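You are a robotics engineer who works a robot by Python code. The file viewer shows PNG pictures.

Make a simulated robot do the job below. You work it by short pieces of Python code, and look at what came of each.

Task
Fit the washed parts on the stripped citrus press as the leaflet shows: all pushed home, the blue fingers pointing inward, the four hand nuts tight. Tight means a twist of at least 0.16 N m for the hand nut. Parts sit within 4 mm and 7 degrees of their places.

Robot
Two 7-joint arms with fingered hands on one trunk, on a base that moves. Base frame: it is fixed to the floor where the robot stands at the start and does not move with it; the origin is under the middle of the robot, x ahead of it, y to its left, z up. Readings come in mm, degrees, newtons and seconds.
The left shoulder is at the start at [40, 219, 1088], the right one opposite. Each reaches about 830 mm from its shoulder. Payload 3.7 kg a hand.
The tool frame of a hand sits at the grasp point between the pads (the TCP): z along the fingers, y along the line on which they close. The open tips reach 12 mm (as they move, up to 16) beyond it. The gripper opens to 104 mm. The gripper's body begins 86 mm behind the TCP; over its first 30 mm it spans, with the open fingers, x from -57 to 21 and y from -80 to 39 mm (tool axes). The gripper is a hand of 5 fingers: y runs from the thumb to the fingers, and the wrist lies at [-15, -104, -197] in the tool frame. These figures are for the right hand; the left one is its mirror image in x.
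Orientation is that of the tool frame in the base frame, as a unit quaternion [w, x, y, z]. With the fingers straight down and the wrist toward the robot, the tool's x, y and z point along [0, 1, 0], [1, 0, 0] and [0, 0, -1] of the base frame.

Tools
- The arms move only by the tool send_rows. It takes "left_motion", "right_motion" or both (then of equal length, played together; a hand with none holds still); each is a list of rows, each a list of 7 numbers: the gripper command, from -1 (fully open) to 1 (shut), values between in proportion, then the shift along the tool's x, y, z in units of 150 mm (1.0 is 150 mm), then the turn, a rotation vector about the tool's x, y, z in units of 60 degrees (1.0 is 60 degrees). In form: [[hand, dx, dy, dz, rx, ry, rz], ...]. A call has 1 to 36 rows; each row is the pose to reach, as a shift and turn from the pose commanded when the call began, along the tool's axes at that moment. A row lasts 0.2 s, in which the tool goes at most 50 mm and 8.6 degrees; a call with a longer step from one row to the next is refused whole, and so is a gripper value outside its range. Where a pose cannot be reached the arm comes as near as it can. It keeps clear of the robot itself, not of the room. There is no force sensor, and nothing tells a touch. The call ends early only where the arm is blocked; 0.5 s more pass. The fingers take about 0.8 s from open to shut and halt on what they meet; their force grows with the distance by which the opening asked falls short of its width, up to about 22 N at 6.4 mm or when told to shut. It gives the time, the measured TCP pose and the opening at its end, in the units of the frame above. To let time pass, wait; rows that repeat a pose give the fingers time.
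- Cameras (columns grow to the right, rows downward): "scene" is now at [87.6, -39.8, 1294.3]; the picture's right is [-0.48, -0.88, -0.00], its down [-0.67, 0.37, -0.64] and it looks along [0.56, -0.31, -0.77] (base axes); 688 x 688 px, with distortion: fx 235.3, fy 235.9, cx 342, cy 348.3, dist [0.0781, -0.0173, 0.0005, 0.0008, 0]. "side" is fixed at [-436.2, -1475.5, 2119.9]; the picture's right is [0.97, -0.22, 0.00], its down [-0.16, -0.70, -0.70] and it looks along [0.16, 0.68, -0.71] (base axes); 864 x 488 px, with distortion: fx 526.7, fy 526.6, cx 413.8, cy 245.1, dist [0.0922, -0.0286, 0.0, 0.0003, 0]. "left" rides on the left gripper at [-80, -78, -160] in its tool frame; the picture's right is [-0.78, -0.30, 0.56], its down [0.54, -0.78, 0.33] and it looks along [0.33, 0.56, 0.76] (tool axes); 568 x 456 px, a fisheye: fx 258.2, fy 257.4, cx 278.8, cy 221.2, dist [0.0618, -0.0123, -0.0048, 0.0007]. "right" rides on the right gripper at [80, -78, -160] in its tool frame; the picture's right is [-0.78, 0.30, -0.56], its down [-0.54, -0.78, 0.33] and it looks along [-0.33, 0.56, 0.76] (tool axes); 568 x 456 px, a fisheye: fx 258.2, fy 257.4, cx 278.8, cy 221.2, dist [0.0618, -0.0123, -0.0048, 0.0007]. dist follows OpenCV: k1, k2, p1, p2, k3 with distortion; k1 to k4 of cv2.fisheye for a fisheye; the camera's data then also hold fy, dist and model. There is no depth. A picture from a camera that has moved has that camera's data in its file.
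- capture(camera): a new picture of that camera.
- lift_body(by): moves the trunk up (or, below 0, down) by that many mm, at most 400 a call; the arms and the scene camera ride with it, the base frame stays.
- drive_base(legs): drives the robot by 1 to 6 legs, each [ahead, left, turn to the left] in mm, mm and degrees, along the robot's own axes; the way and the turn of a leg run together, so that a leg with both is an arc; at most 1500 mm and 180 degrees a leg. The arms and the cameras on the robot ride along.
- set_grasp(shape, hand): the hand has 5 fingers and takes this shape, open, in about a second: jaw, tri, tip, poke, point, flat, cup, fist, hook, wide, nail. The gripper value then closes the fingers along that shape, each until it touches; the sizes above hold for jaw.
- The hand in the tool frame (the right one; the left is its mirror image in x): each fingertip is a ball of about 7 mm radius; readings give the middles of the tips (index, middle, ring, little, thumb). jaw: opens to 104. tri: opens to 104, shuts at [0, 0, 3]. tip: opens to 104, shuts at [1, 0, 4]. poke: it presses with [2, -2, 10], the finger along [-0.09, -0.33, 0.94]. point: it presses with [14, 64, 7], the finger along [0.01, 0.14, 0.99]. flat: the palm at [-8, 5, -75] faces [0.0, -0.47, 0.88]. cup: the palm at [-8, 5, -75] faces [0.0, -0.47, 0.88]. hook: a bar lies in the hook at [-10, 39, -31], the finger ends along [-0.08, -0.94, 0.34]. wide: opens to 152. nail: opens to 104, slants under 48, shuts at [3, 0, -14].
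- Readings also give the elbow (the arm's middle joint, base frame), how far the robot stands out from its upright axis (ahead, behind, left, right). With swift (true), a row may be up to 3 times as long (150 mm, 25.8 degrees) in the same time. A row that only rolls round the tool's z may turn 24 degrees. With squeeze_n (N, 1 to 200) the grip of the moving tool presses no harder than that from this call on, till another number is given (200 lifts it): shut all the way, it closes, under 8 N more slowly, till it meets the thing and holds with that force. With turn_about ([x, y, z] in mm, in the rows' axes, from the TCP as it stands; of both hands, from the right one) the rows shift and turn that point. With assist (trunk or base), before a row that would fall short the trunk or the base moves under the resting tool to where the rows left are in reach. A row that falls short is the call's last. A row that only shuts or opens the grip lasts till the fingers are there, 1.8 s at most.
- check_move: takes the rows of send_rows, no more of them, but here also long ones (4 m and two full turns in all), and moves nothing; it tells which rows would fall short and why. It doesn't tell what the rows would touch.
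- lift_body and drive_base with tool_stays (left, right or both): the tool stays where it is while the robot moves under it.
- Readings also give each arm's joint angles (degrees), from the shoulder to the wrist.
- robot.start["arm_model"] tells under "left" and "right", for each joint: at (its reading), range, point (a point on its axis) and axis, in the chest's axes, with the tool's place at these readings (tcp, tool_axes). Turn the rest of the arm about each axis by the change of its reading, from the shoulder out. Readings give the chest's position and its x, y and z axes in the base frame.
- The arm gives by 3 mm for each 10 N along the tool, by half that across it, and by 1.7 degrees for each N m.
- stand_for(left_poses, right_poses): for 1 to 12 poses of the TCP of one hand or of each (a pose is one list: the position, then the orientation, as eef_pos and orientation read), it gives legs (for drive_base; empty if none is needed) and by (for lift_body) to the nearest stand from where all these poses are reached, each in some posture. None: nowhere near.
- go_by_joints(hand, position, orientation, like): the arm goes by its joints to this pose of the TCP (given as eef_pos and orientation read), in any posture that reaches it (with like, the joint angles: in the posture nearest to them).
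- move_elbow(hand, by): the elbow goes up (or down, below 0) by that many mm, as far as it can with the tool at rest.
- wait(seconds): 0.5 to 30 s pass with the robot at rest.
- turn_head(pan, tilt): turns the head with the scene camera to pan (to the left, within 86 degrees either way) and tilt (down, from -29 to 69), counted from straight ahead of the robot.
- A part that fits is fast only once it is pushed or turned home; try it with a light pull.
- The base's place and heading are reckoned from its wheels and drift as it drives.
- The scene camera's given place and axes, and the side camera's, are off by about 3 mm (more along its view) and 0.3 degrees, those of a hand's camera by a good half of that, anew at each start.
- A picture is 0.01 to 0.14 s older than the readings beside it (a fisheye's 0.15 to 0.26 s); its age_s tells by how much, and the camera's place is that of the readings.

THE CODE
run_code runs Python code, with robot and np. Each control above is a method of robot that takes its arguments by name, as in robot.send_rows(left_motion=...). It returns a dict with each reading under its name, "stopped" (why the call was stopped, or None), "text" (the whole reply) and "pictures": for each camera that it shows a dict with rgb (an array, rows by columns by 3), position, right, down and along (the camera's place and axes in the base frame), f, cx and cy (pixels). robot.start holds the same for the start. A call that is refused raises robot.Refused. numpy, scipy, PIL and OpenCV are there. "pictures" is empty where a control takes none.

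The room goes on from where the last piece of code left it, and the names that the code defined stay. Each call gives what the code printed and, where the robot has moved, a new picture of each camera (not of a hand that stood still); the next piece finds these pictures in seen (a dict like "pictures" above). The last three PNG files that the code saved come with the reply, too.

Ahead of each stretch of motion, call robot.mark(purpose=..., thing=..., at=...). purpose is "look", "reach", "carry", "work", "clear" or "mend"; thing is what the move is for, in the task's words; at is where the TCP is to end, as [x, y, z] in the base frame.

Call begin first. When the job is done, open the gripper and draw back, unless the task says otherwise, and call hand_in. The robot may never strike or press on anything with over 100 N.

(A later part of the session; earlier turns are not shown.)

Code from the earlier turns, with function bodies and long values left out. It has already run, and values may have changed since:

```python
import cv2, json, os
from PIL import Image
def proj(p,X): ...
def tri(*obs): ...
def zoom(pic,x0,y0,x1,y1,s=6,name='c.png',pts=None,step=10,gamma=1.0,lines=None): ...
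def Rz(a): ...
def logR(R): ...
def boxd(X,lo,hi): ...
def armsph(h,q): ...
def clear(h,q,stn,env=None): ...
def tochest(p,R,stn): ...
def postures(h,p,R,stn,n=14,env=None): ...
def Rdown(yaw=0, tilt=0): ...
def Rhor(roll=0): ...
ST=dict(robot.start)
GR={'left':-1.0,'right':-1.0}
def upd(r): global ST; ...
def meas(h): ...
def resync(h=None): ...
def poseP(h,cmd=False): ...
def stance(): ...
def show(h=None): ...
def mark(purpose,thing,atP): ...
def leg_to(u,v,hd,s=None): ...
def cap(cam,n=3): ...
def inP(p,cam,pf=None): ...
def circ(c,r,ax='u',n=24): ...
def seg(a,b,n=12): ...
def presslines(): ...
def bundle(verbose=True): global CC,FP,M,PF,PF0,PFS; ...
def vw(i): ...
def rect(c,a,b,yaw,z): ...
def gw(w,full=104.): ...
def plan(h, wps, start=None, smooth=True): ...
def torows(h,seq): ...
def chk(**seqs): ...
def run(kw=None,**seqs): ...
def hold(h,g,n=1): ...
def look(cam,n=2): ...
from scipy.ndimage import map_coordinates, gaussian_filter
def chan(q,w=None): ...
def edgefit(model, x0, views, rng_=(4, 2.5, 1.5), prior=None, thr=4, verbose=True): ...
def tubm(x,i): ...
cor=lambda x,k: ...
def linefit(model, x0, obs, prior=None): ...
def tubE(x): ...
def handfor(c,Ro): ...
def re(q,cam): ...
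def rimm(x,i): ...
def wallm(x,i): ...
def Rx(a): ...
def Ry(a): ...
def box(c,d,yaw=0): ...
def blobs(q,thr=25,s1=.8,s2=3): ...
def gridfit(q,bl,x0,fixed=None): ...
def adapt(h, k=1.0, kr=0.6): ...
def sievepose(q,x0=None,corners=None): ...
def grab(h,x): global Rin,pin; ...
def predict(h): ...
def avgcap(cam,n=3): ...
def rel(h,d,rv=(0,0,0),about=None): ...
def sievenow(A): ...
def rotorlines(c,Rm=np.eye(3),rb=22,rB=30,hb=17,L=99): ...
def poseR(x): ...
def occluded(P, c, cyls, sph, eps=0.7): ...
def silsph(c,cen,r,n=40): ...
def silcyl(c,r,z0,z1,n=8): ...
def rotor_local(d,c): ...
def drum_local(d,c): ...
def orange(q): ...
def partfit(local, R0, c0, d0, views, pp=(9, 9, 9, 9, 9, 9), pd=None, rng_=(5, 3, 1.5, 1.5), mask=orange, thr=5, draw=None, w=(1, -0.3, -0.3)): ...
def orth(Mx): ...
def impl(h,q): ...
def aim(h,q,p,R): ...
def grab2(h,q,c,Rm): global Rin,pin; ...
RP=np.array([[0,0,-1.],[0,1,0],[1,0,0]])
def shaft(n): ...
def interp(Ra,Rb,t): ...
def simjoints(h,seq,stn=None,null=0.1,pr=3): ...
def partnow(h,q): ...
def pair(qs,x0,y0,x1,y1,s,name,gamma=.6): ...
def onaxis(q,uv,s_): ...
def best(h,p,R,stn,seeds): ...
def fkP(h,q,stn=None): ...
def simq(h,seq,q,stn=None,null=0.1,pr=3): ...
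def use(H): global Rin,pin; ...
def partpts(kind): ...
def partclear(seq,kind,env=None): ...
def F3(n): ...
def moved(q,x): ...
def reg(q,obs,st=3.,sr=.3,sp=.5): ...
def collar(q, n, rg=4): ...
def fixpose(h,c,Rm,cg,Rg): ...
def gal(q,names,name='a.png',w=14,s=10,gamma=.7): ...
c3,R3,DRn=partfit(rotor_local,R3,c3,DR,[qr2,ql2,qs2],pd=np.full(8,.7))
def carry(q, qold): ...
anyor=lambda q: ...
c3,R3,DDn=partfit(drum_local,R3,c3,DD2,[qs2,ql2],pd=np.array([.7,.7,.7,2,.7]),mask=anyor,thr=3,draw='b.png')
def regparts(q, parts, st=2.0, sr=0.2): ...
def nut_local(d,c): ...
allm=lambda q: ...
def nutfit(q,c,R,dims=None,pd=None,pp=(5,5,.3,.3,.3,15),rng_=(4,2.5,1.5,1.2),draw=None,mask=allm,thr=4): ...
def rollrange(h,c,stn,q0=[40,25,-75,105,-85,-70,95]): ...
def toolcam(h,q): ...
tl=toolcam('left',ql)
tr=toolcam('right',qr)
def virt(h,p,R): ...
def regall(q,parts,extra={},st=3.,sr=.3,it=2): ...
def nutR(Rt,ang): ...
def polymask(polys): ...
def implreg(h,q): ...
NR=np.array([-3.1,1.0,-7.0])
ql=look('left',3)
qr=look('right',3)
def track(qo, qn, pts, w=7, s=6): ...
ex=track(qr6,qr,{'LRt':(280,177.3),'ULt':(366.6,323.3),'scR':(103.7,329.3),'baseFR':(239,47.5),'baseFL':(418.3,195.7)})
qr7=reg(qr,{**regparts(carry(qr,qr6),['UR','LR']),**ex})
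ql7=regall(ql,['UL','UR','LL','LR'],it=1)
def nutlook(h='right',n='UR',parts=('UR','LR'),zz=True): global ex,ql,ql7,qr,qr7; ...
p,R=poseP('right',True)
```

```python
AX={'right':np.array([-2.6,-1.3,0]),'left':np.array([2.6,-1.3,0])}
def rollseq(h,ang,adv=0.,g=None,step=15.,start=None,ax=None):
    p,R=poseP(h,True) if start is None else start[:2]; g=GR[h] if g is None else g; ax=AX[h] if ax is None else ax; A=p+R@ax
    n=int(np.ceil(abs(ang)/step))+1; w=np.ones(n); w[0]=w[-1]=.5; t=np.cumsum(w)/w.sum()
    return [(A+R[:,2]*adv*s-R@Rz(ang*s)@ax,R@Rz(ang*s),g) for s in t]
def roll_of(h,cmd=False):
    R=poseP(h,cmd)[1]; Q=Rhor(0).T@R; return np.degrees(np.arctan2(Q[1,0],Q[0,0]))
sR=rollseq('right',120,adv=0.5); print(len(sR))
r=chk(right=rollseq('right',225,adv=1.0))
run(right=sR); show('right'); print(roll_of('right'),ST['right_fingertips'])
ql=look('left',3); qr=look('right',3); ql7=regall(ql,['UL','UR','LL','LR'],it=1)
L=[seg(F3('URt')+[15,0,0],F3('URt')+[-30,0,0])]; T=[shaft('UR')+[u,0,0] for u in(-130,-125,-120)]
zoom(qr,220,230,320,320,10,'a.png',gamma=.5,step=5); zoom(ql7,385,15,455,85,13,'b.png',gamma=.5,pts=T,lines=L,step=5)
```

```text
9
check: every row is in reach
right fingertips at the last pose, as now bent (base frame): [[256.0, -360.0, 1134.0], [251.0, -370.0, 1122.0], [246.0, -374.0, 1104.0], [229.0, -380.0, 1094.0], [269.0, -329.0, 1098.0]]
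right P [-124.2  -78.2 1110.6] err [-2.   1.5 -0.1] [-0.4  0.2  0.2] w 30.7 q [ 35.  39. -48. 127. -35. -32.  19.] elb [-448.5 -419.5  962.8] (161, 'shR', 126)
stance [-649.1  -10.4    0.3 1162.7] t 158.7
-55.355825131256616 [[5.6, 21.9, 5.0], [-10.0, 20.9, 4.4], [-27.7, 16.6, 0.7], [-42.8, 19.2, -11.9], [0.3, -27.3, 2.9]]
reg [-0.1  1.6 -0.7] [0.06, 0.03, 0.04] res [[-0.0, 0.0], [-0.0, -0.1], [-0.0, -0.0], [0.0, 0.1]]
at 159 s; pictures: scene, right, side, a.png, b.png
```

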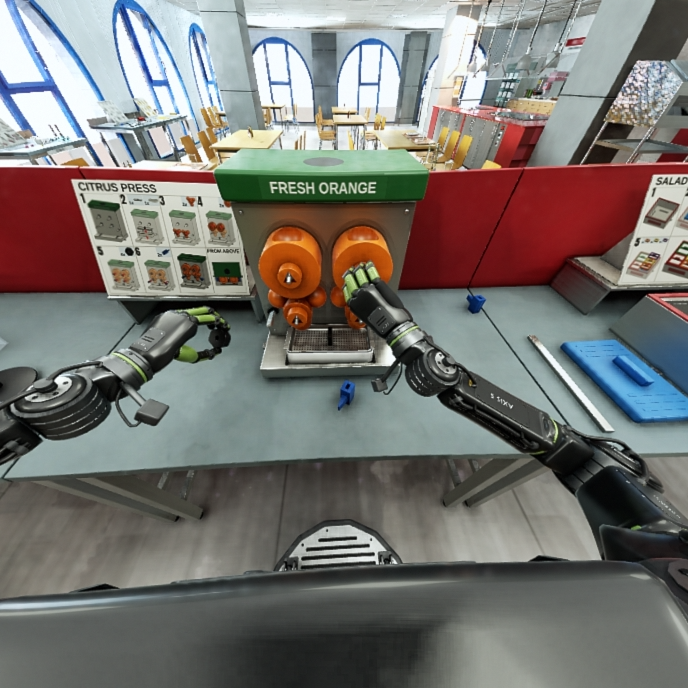

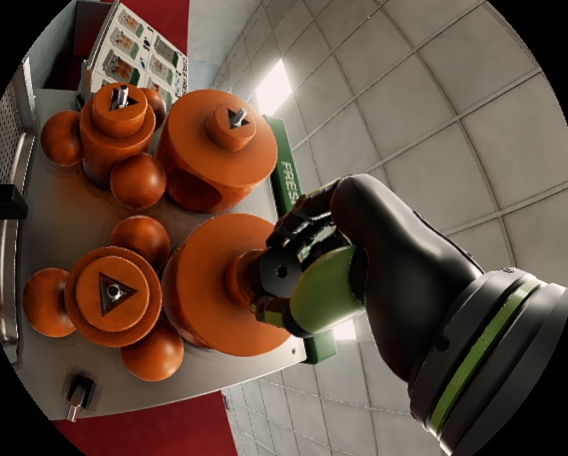

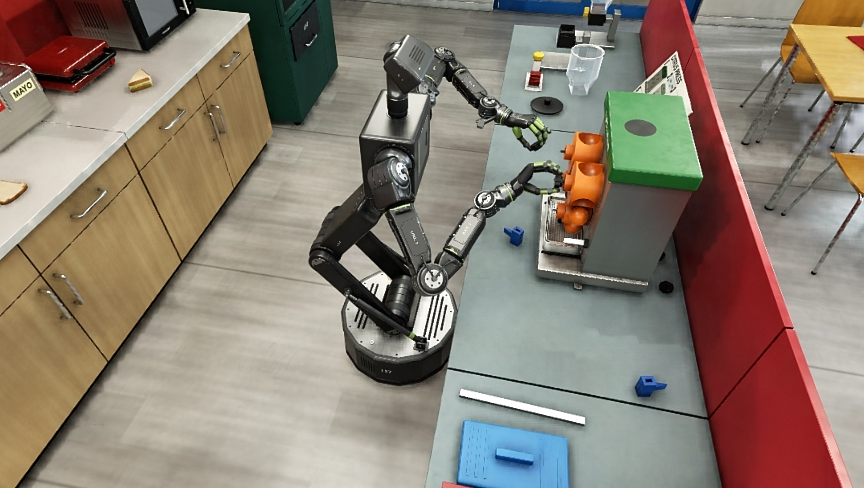

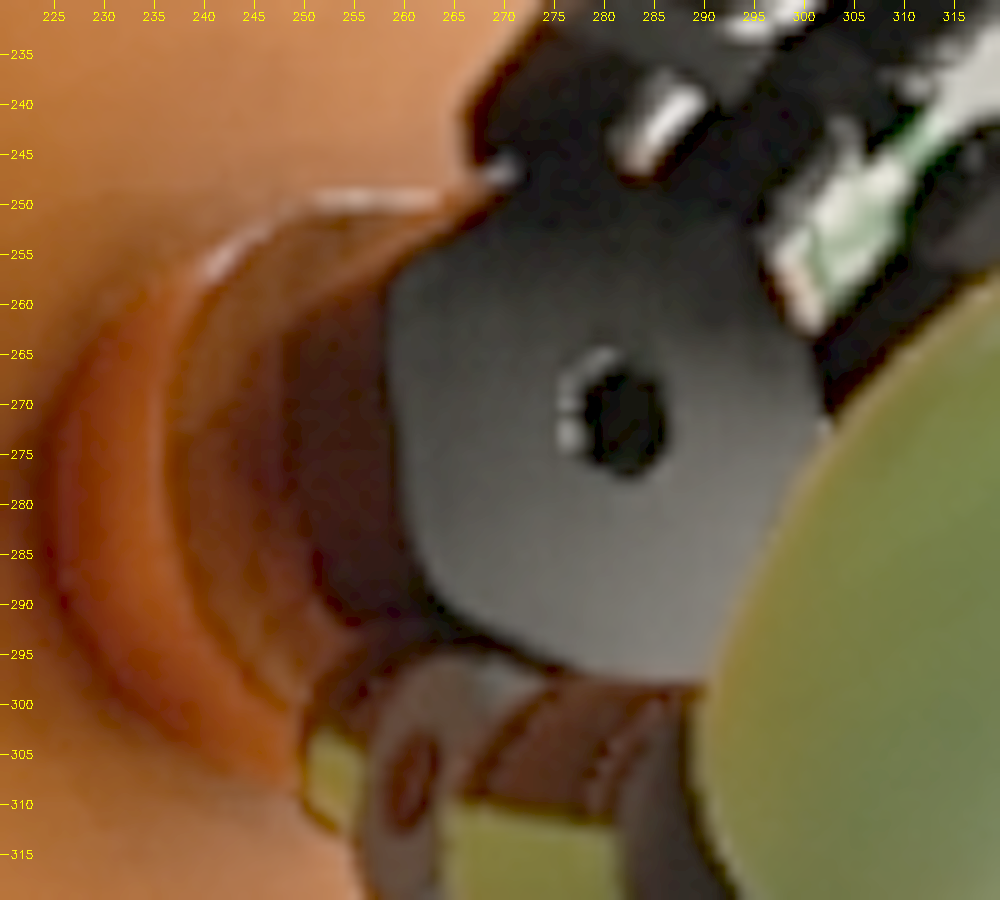

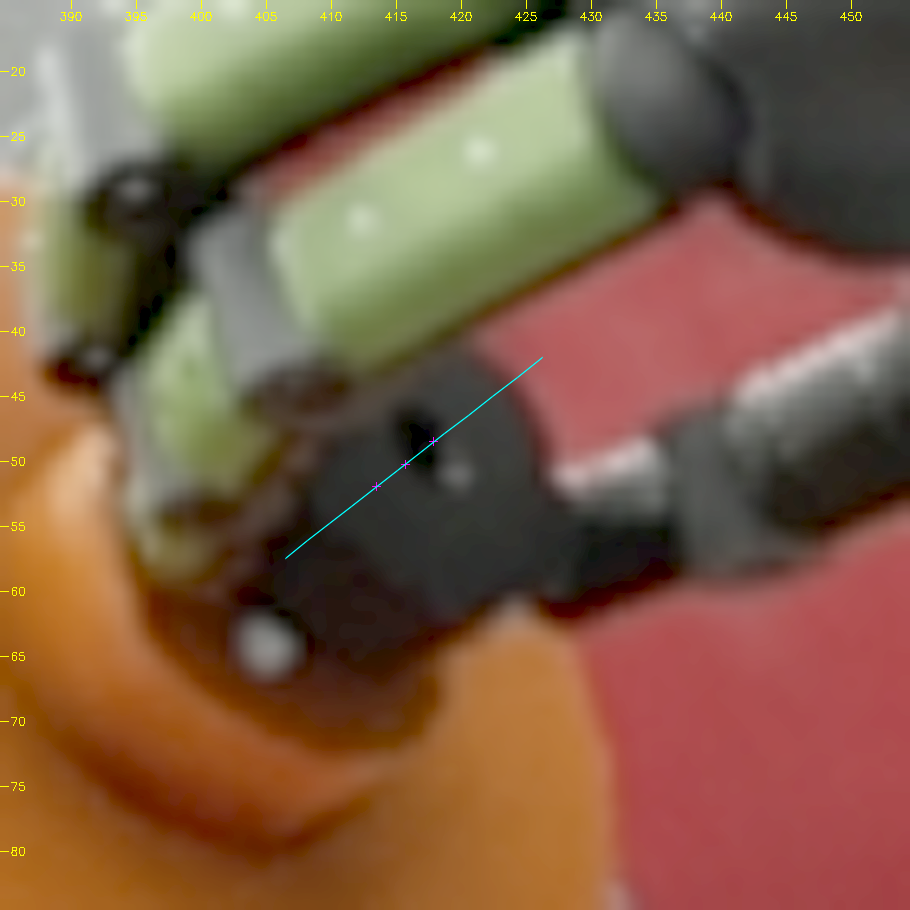

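```python
def nutstate(n='UR',h='right'):
    global ql,qr,ql7
    qh=look(h,3); import io,contextlib
    with contextlib.redirect_stdout(io.StringIO()):
        qq=moved(qh,np.array([4,3,1,0,0,0.]) if h=='right' else np.array([1,1,0,0,0,0.]))
        loc,dm=(drum_local,DDn) if n[0]=='U' else (rotor_local,DRn)
        c,Rm,_=partfit(loc,RP,shaft(n)+[-103,0,0],dm,[qq],pp=(5,5,5,.5,.5,2),mask=anyor,thr=3)
    pi2,Ri2=implreg(h,qq); print('hub in tool',Ri2.T@(c-pi2)); return qh
_=nutstate()
run(right=rollseq('right',100,adv=0.5)); show('right'); print(roll_of('right'),ST['right_fingertips'])
qa=nutstate(); ql=look('left',3); ql7=regall(ql,['UL','UR','LL','LR'],it=1)
zoom(ql7,385,15,455,85,13,'b.png',gamma=.5,pts=T,lines=L,step=5)
pIn,RIn=poseP('right',True)
run(right=plan('right',[(pIn+[-5.5,0,0],None,None,2.8)],smooth=False)); show('right')
qb=nutstate()
pair_=np.concatenate([qa['rgb'][230:320,220:320],qb['rgb'][230:320,220:320]],1); Image.fromarray(cv2.resize((255*(pair_/255.)**.5).astype(np.uint8),None,fx=6,fy=6,interpolation=cv2.INTER_CUBIC)).save('a.png')
```

```text
hub in tool [-3.1  0.1 19. ]
right P [-125.5  -80.3 1115.2] err [-3.8  1.   0.4] [-0.3  0.1  0.1] w 30.6 q [ 24.   2. -46. 111. -86. -72. 111.] elb [-467.3 -221.5  878.9] (36, 'counter', 76)
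stance [-649.1   -9.9    0.3 1163.2] t 160.6
44.686801857483545 [[6.3, 20.9, 3.9], [-10.0, 20.9, 4.4], [-27.7, 16.6, 0.7], [-42.8, 19.2, -11.9], [0.3, -27.3, 2.9]]
hub in tool [-4.3 -0.5 18.1]
reg [-0.2  2.1 -0.5] [0.05, -0.01, 0.03] res [[-0.0, 0.0], [0.1, -0.1], [-0.0, 0.1], [-0.1, 0.0]]
right P [-125.4  -79.8 1115.1] err [1.8 1.6 0.3] [-0.2  0.1  0. ] w 29.7 q [ 26.   4. -49. 112. -84. -76. 111.] elb [-458.2 -236.1  885.5] (47, 'counter', 72)
stance [-647.7   -9.6    0.3 1162.9] t 161.4
hub in tool [-4.  -0.1 18.7]
at 161 s; pictures: scene, right, side, b.png, a.png
```

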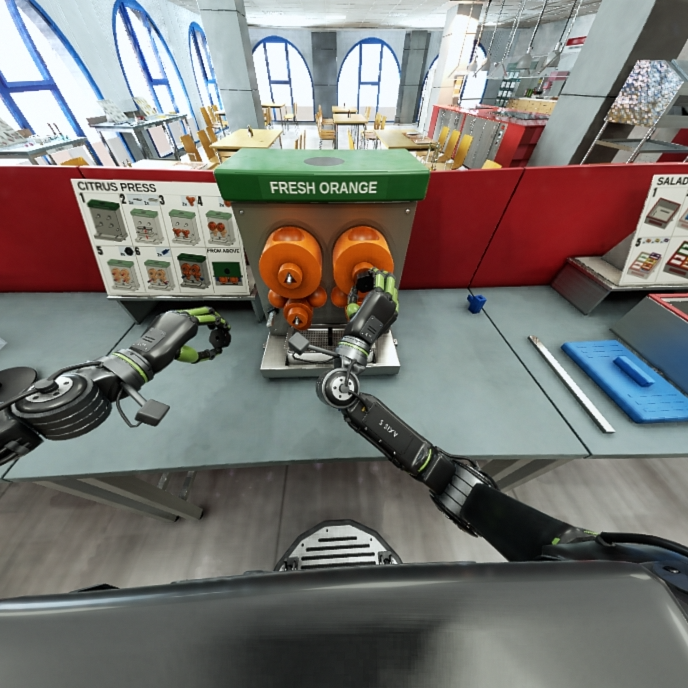

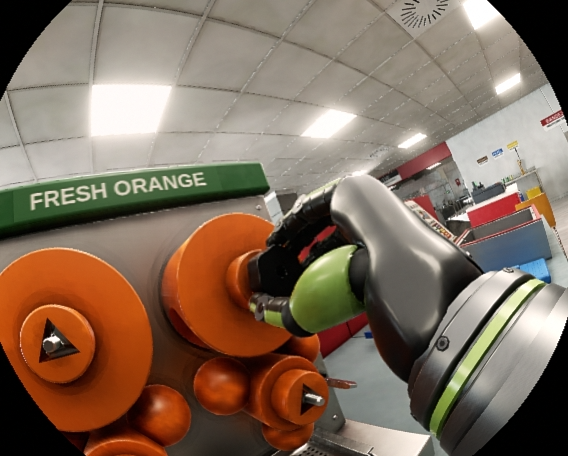

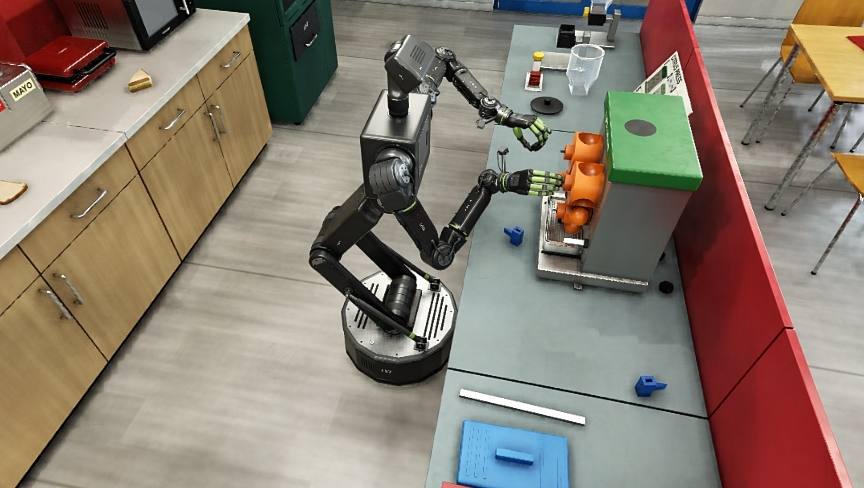

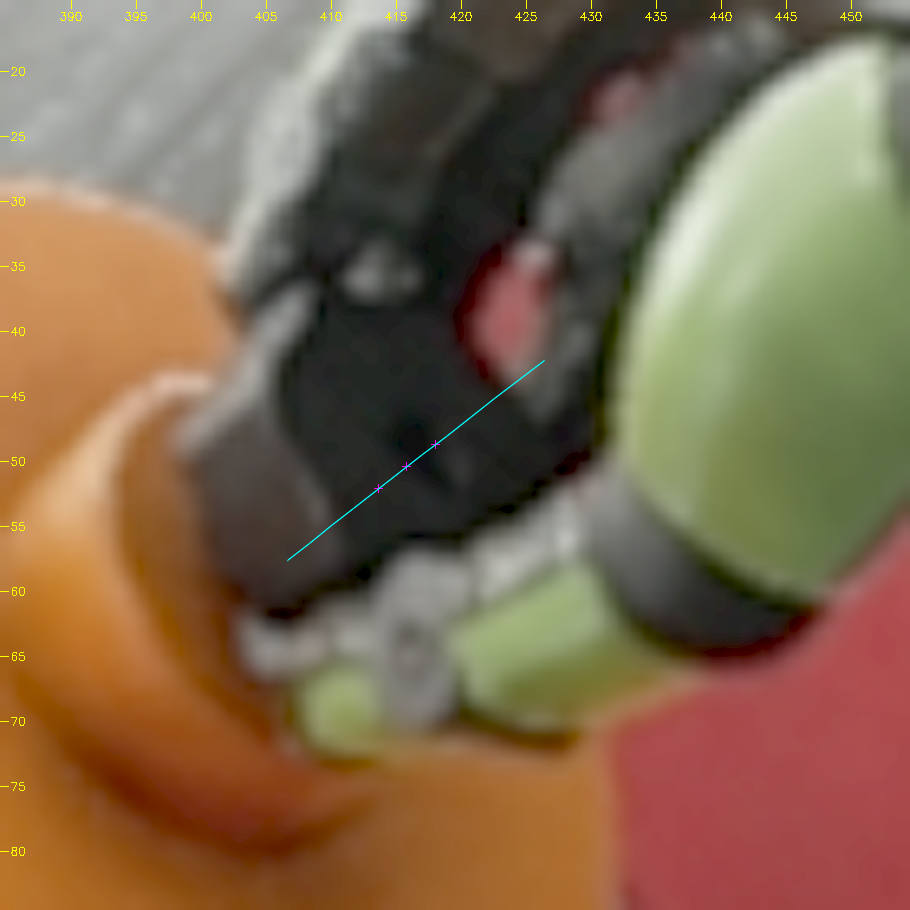

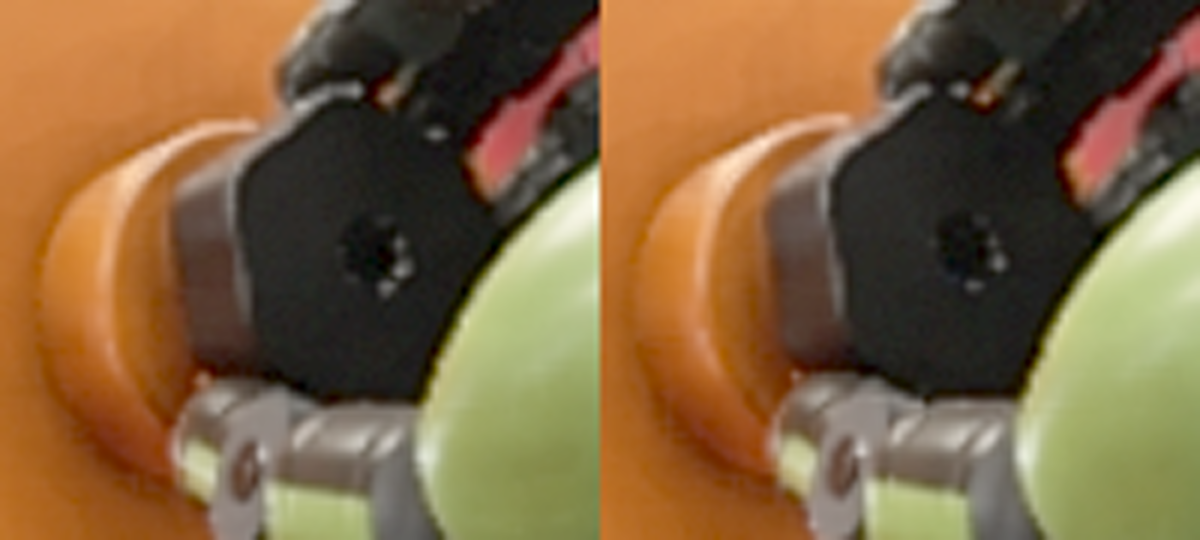

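```python
def stroke(h,back,fwd,du=0.,adv=1.2,sq=12,step=16.):
    p,R=poseP(h,True); p=p+[du,0,0]; go=gw(60)
    s=([(p,R,GR[h])] if abs(du)>.01 else [])+[(p,R,go)]
    b=rollseq(h,-back,g=go,step=20.,start=(p,R)); s+=b+[b[-1],(b[-1][0],b[-1][1],1.0)]
    s+=rollseq(h,fwd,adv=adv,g=1.0,step=step,start=b[-1])
    r=run({'squeeze_n':sq},**{h:s}); show(h); print('roll lag',round(roll_of(h)-roll_of(h,True),2),ST[h+'_fingertips']); return r
def nutpic(qs_,name='a.png',h='right'):
    x0=220 if h=='right' else 240
    im=np.concatenate([q['rgb'][225:320,x0:x0+100] for q in qs_],1); Image.fromarray(cv2.resize((255*(im/255.)**.5).astype(np.uint8),None,fx=12//max(2,len(qs_)),fy=12//max(2,len(qs_)),interpolation=cv2.INTER_CUBIC)).save(name)
stroke('right',225,225,du=2.5,adv=1.2)
qc=nutstate(); nutpic([qb,qc]); ql=look('left',3); ql7=regall(ql,['UL','UR','LL','LR'],it=1)
zoom(ql7,385,15,455,85,13,'b.png',gamma=.5,pts=T,lines=L,step=5)
```

```text
right P [-123.7  -80.5 1115.6] err [-0.2  0.8  0.8] [-0.3  0.  -0. ] w 33.4 q [ 26.   4. -48. 111. -85. -75. 111.] elb [-460.3 -233.8  883.7] (44, 'counter', 74)
stance [-647.8   -8.8    0.3 1164.4] t 170.3
roll lag -0.3 [[6.4, 22.6, 4.0], [-11.4, 23.4, 3.7], [-27.8, 16.3, 0.1], [-42.5, 18.1, -12.3], [1.3, -26.8, 2.6]]
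hub in tool [-3.6 -0.3 17.2]
reg [ 0.8  0.7 -1.2] [0.05, 0.0, 0.06] res [[0.1, 0.0], [0.0, -0.1], [-0.1, 0.0], [-0.1, 0.1]]
at 170 s; pictures: scene, right, side, a.png, b.png
```

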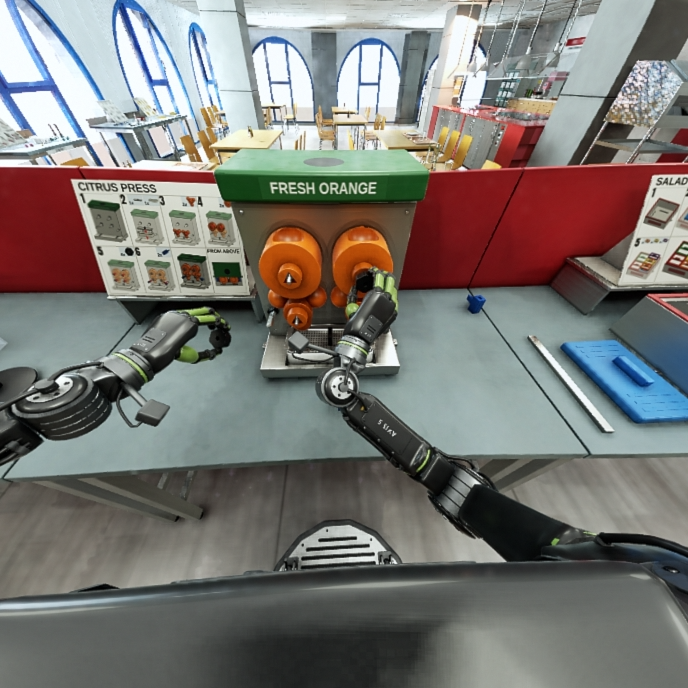

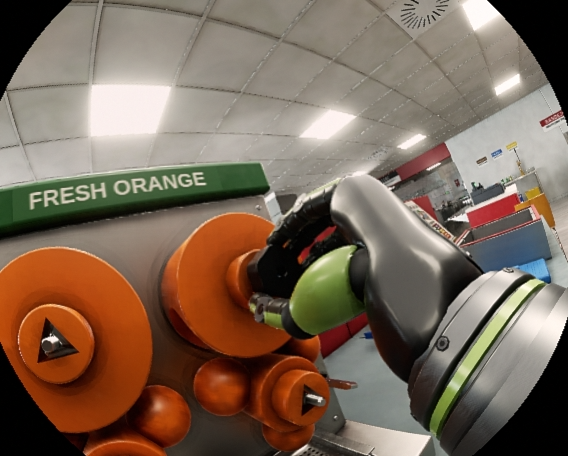

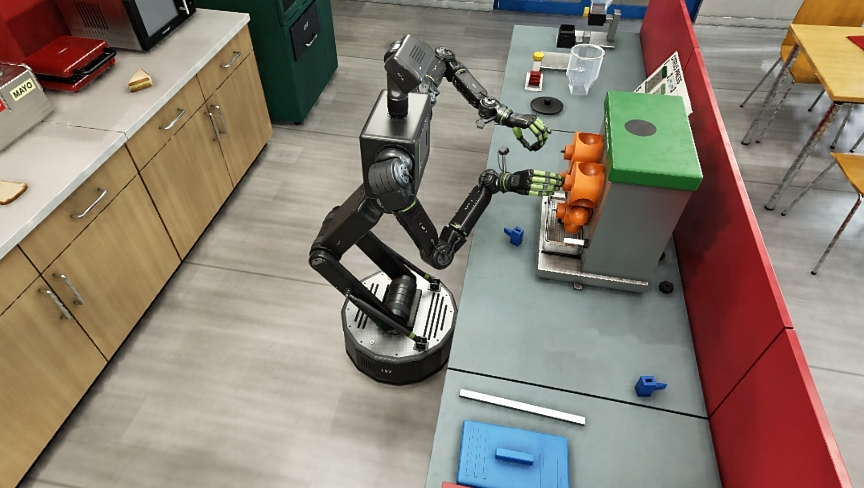

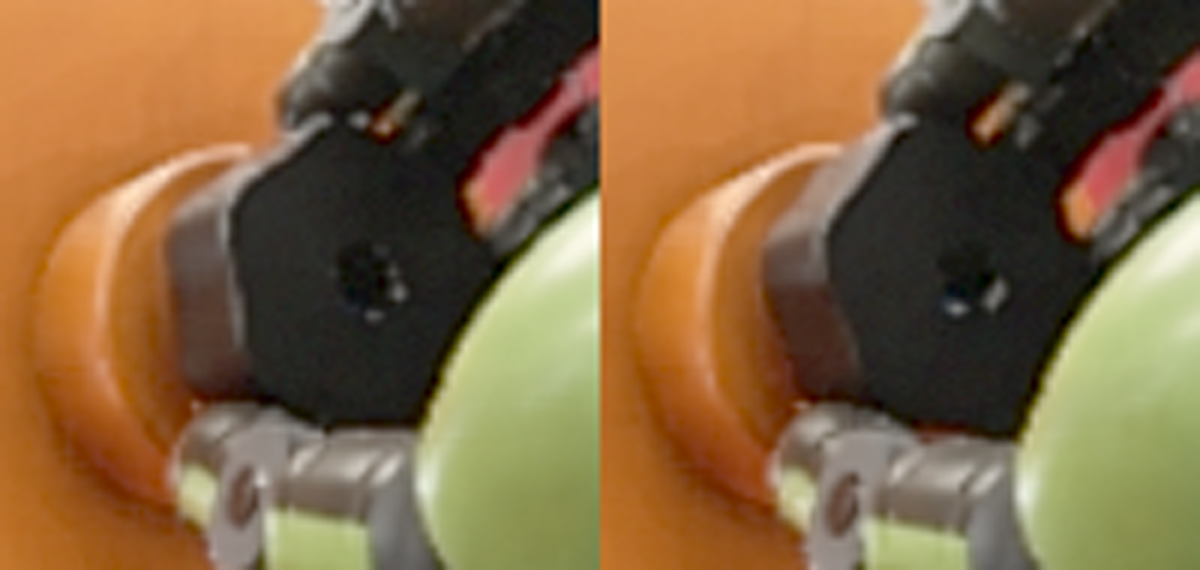

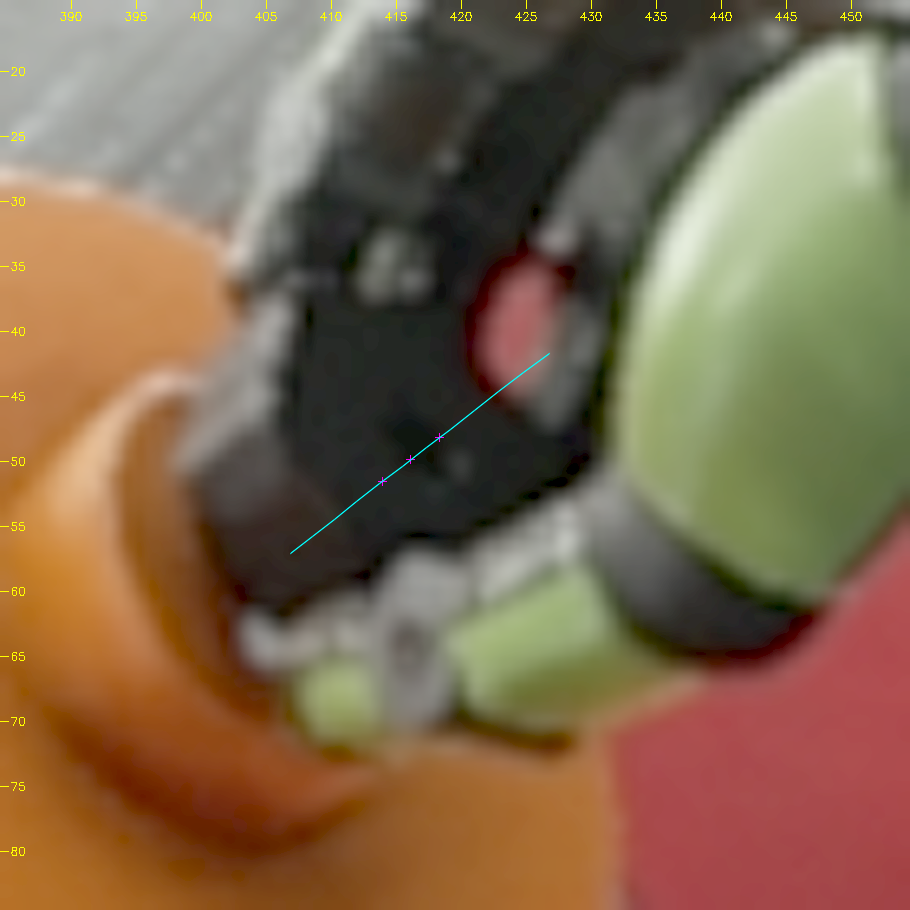

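```python
qd=look('side',6); qs=look('scene',3)
zoom(qd,535,160,585,200,22,'a.png',gamma=.6,step=5,pts=[shaft('UR')+[u,0,20] for u in(-128,-118,-108,-103)]); zoom(qd,515,110,565,155,20,'b.png',gamma=.6,step=5); zoom(qs,190,305,245,365,16,'c.png',gamma=.5,step=5)
```

```text
at 170 s; pictures: a.png, b.png, c.png
```

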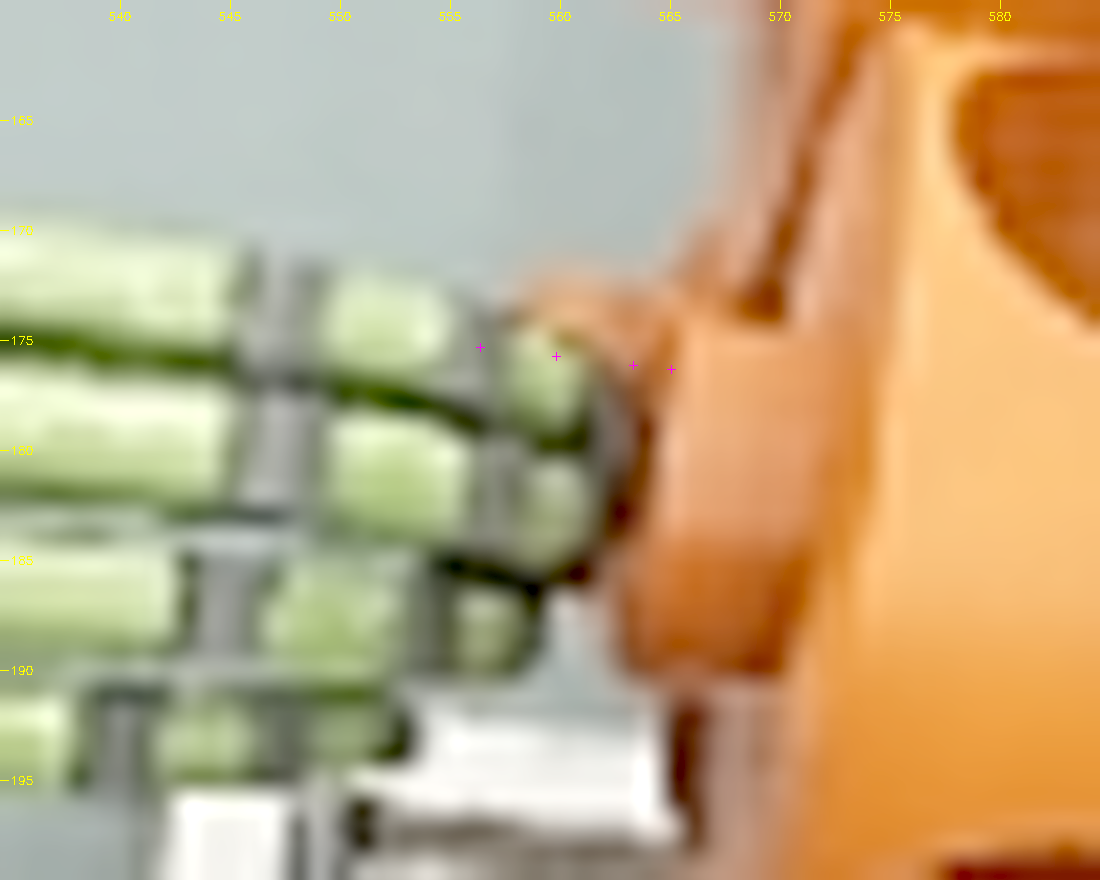

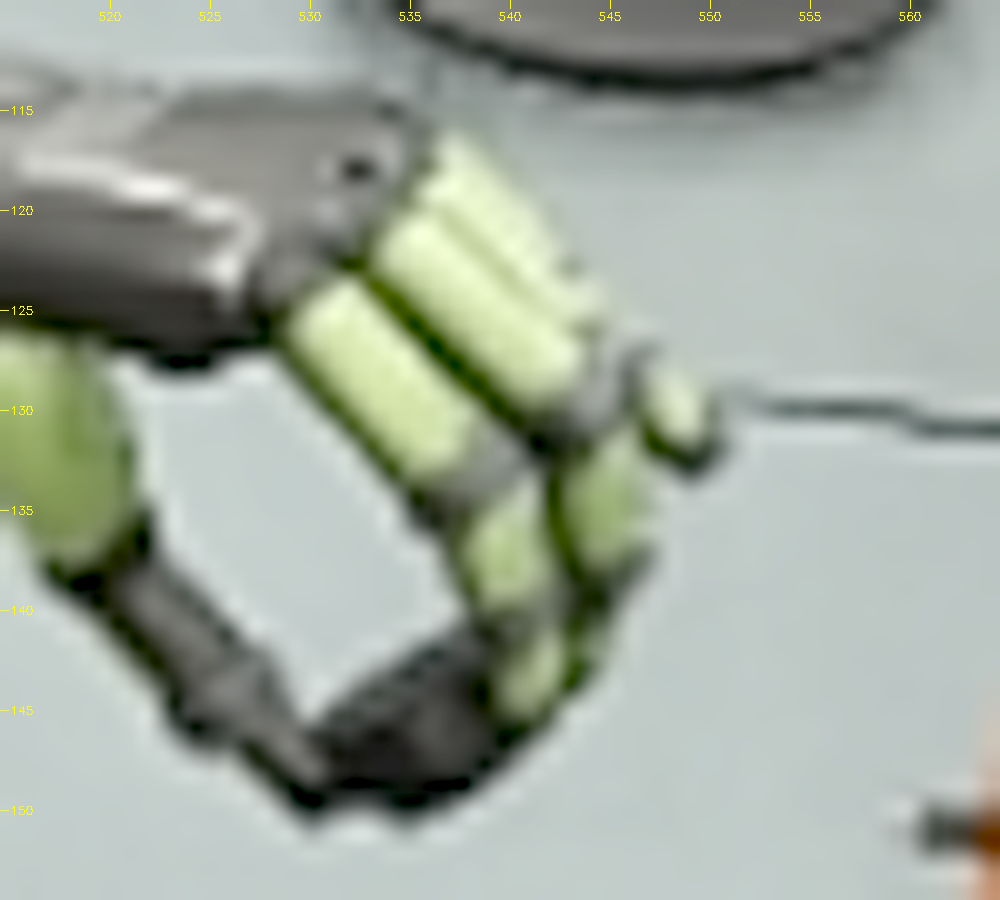

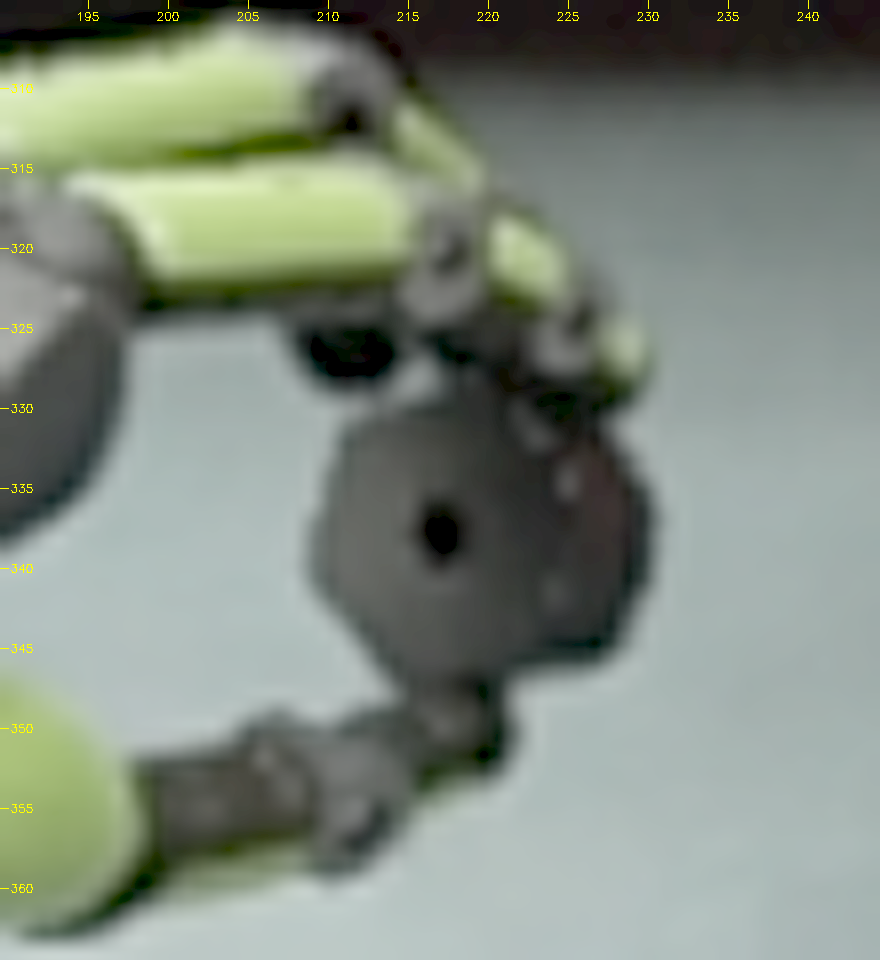

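```python
import io,contextlib
def nutang(q,h='right',n='UR',draw=None,pr=True):
    # lobe angle (mod 60, in the tool) and depth of the nut's outer face, with the nut held on the axis of the hub as seen in the same picture
    t=dict(tl if h=='left' else tr); t['rgb']=q['rgb']; sg=1 if h=='right' else -1
    with contextlib.redirect_stdout(io.StringIO()):
        qq=moved(q,np.array([4,3,1,0,0,0.]) if h=='right' else np.array([1,1,0,0,0,0.])); loc,dm=(drum_local,DDn) if n[0]=='U' else (rotor_local,DRn)
        c,Rm,_=partfit(loc,RP,shaft(n)+[-103,0,0],dm,[qq],pp=(5,5,5,.5,.5,2),mask=anyor,thr=3)
    pi2,Ri2=implreg(h,qq); hub=Ri2.T@(c-pi2)
    im=q['rgb'].astype(float); ims=[gaussian_filter(np.sqrt(im[...,k]),.6) for k in range(3)]; best_=[]
    tt=np.radians(np.arange(-55,56,3)+(0 if h=='right' else 180))
    for dz in np.arange(18,28.1,.25):
        for a in range(0,60,2):
            sc=0
            for z,wt in((hub[2]-dz,1.),(hub[2]-dz+15,1.)):
                r=19.9+1.1*np.cos(6*(tt-np.radians(a))); v=[]
                for dr in(-.7,.7):
                    uv=proj(t,np.stack([hub[0]+(r+dr)*np.cos(tt),hub[1]+(r+dr)*np.sin(tt),z+0*tt],1)); v.append(np.stack([map_coordinates(i_,[uv[:,1],uv[:,0]],order=1) for i_ in ims]))
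                sc+=np.minimum(np.linalg.norm(v[1]-v[0],axis=0),2.5).mean()
            best_.append((sc,dz,a))
    sc,dz,a=max(best_)
    if pr: print('hub in tool',hub,'nut face before hub',dz,'lobe at',a,'score',round(sc,2))
    if draw:
        tt=np.radians(np.arange(0,360,6)); r=19.9+1.1*np.cos(6*(tt-np.radians(a))); P=np.stack([hub[0]+r*np.cos(tt),hub[1]+r*np.sin(tt),hub[2]-dz+0*tt],1); x0=220 if h=='right' else 240
        zoom(t,x0,225,x0+100,320,8,draw,gamma=.5,pts=np.r_[P,P+[0,0,15]])
    return hub,dz,a
for q in(qa,qb,qc): nutang(q)
stroke('right',225,225,adv=1.0)
qd_=look('right',3); nutang(qd_,draw='b.png'); nutpic([qc,qd_])
```

```text
hub in tool [-4.3 -0.5 18.1] nut face before hub 26.25 lobe at 58 score 4.25
hub in tool [-4.  -0.1 18.7] nut face before hub 25.0 lobe at 6 score 4.26
hub in tool [-3.6 -0.3 17.2] nut face before hub 25.25 lobe at 40 score 3.86
right P [-123.5  -80.3 1115.7] err [-1.   1.   0.9] [ 0.1 -0.2 -0.1] w 29.9 q [ 25.   3. -48. 110. -86. -74. 112.] elb [-457.2 -224.7  884. ] (41, 'counter', 74)
stance [-647.9   -8.5    0.3 1164. ] t 179.0
roll lag 0.08 [[6.4, 22.2, 4.2], [-11.3, 22.8, 5.4], [-27.8, 16.3, 0.1], [-43.5, 18.9, -11.9], [-0.2, -27.5, 3.4]]
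hub in tool [-4.2 -0.5 17. ] nut face before hub 24.5 lobe at 30 score 3.71
at 179 s; pictures: scene, side, b.png, a.png
```

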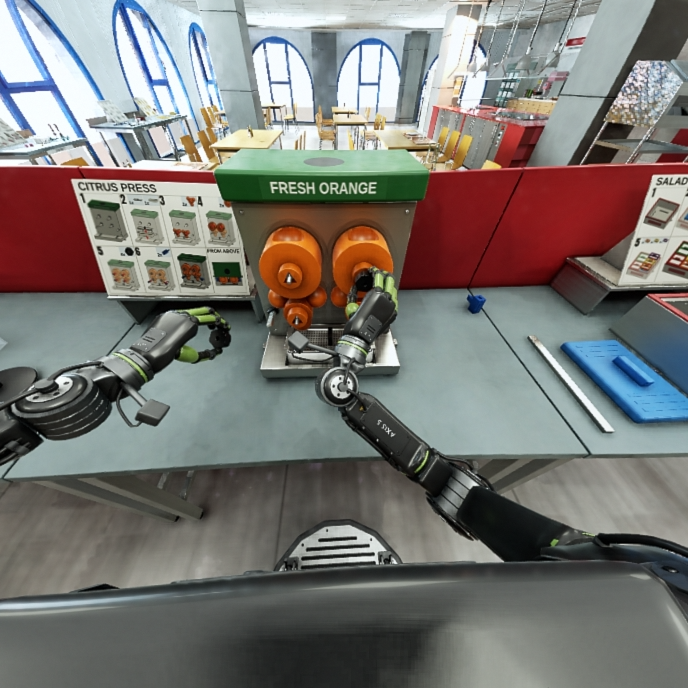

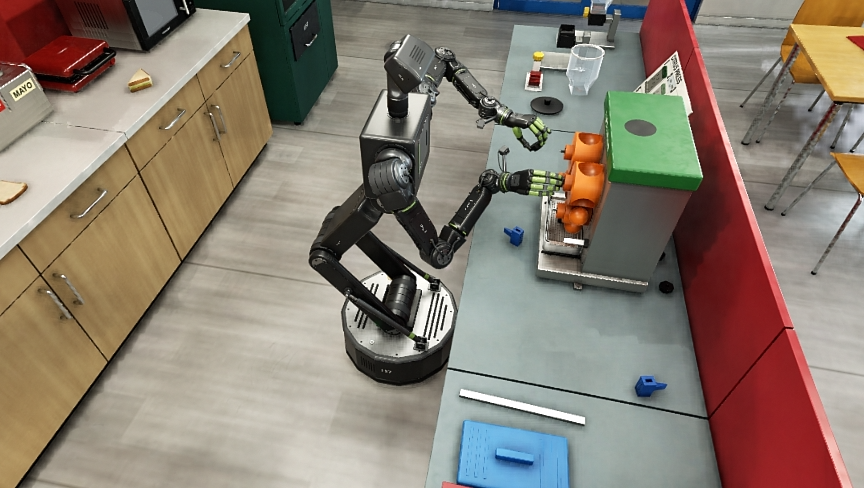

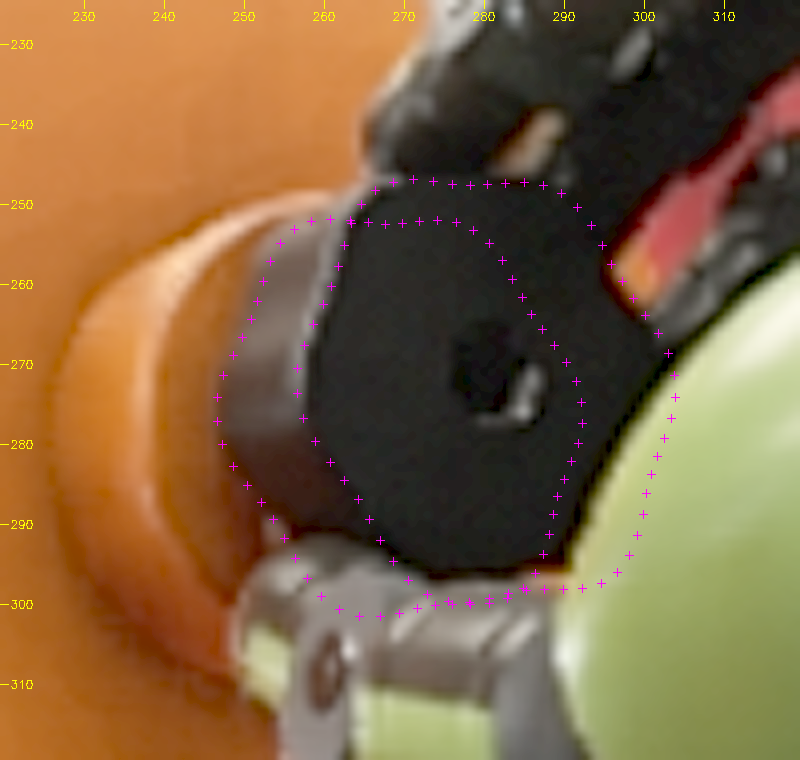

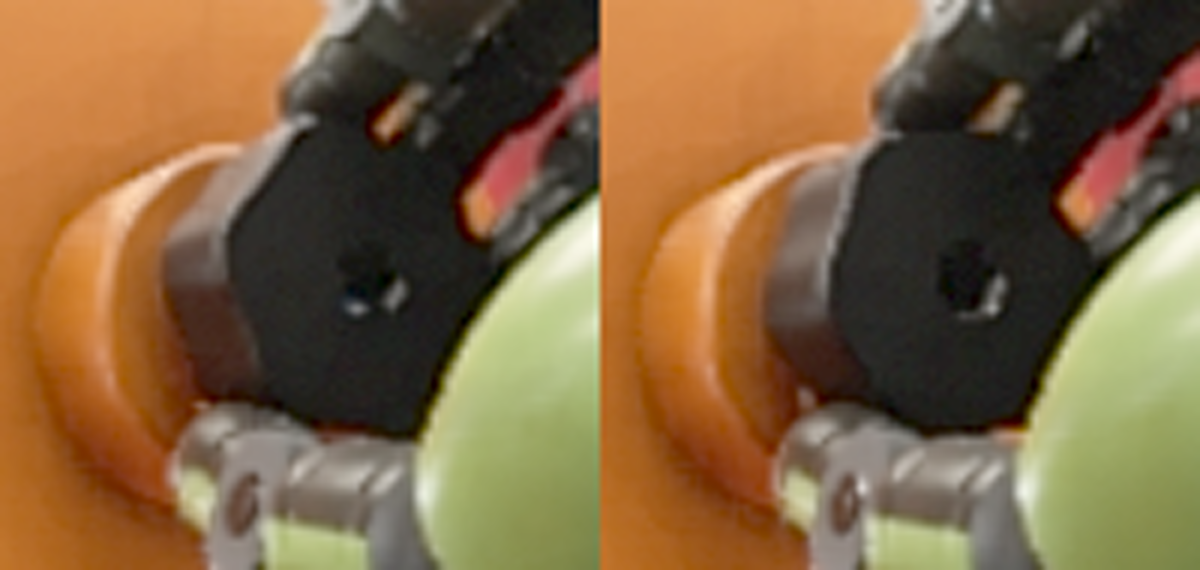

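```python
def strokes(h,n,a0,N,ang=225,adv=.8,sq=12):
    out=[]
    for i in range(N):
        r=stroke(h,ang,ang,adv=adv,sq=sq,step=19.); q=look(h,3); out.append(q); hub,dz,a=nutang(q,h,n); dev=(a-a0-ang+30)%60-30; lag=roll_of(h)-roll_of(h,True); print('   slip',dev); a0=a
        if r.get('stopped') or abs(dev)>9 or lag<-.55: break
    return out,a0
Q,a0=strokes('right','UR',28,2)
nutpic([qd_]+Q)
```

```text
right P [-121.9  -79.9 1115.8] err [-0.2  1.5  1. ] [-0.2  0.2  0.1] w 30.8 q [ 25.   2. -47. 111. -86. -73. 111.] elb [-464.4 -227.3  883.8] (39, 'counter', 75)
stance [-648.   -10.3    0.3 1164.1] t 187.2
roll lag -0.15 [[6.4, 22.2, 4.2], [-11.4, 21.4, 5.1], [-27.7, 15.2, 0.6], [-42.3, 16.8, -11.8], [1.4, -27.6, 3.1]]
hub in tool [-4.2 -1.  16.2] nut face before hub 23.5 lobe at 6 score 4.33
   slip -7
right P [-121.8  -78.8 1114.9] err [-0.9  2.5  0.1] [ 0.2 -0.1 -0.1] w 30.8 q [ 25.   3. -47. 110. -85. -74. 112.] elb [-460.4 -229.6  885.3] (41, 'counter', 74)
stance [-649.3   -9.6    0.3 1162.8] t 195.5
roll lag 0.16 [[6.4, 22.2, 4.2], [-12.0, 23.5, 4.3], [-27.8, 16.9, 0.9], [-42.9, 19.0, -11.8], [0.1, -26.2, 2.7]]
hub in tool [-4.4  0.1 15.3] nut face before hub 21.5 lobe at 58 score 3.95
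   slip 7
at 195 s; pictures: scene, side, a.png
```

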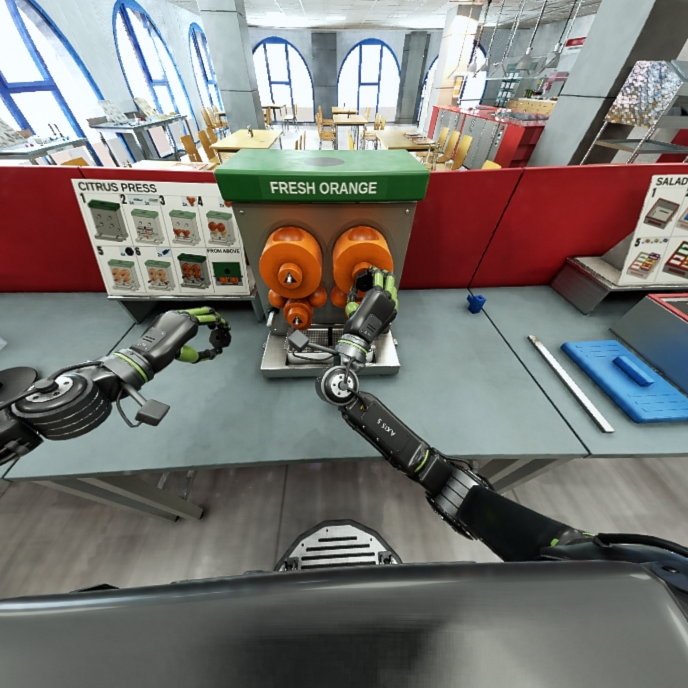

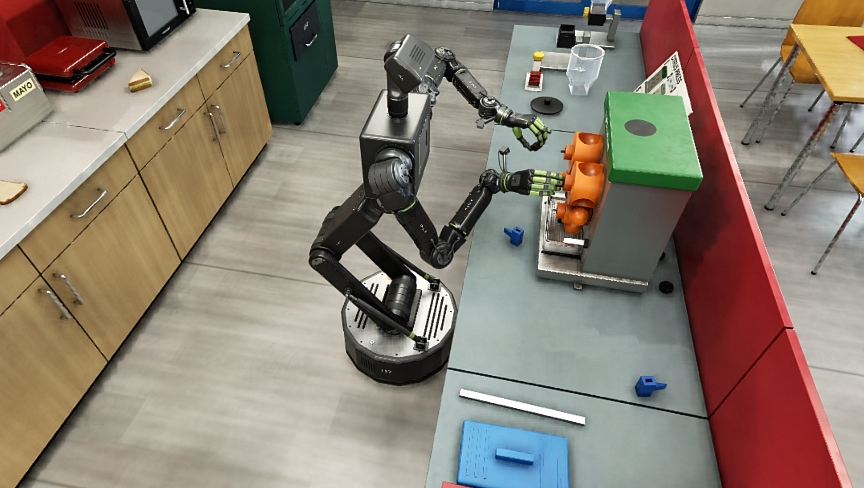

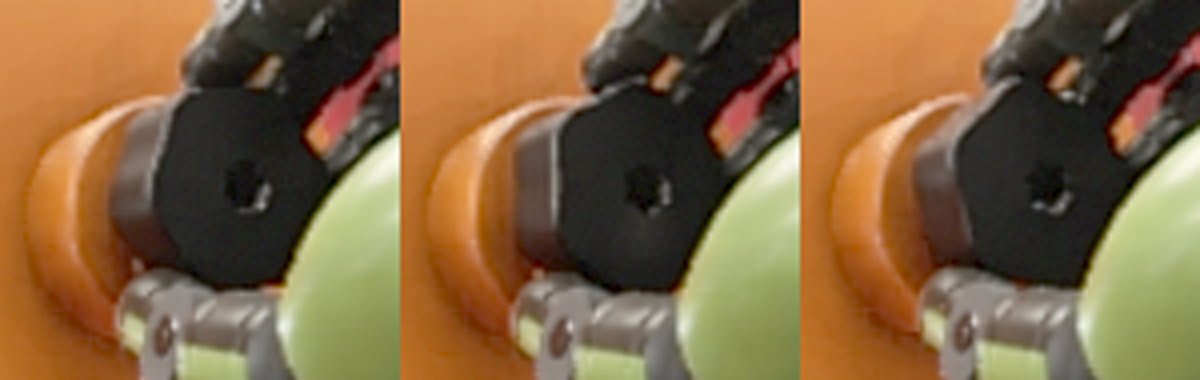

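```python
Q2,a0=strokes('right','UR',58,1,adv=.8)
nutpic(Q[-1:]+Q2); ql=look('left',3); ql7=regall(ql,['UL','UR','LL','LR'],it=1)
zoom(ql7,385,15,455,85,13,'b.png',gamma=.5,pts=T,lines=L,step=5)
```

```text
right P [-122.3  -79.5 1115.2] err [-2.2  1.8  0.4] [-0.8 -0.2  0.2] w 27.4 q [ 25.   3. -46. 111. -86. -72. 111.] elb [-464.5 -232.8  880.1] (41, 'counter', 76)
stance [-649.7   -7.7    0.3 1163.9] t 204.0
roll lag -0.78 [[7.5, 19.8, 4.9], [-11.4, 22.4, 4.2], [-26.5, 12.3, 0.9], [-43.2, 15.9, -11.3], [-3.6, -26.6, 3.1]]
hub in tool [-5.1 -1.3 16. ] nut face before hub 22.0 lobe at 12 score 4.13
   slip 29
reg [-0.2  2.5 -0.9] [-0.06, 0.02, 0.13] res [[0.1, 0.1], [-0.2, -0.4], [0.1, 0.1], [-0.1, 0.3]]
at 204 s; pictures: scene, right, side, a.png, b.png
```

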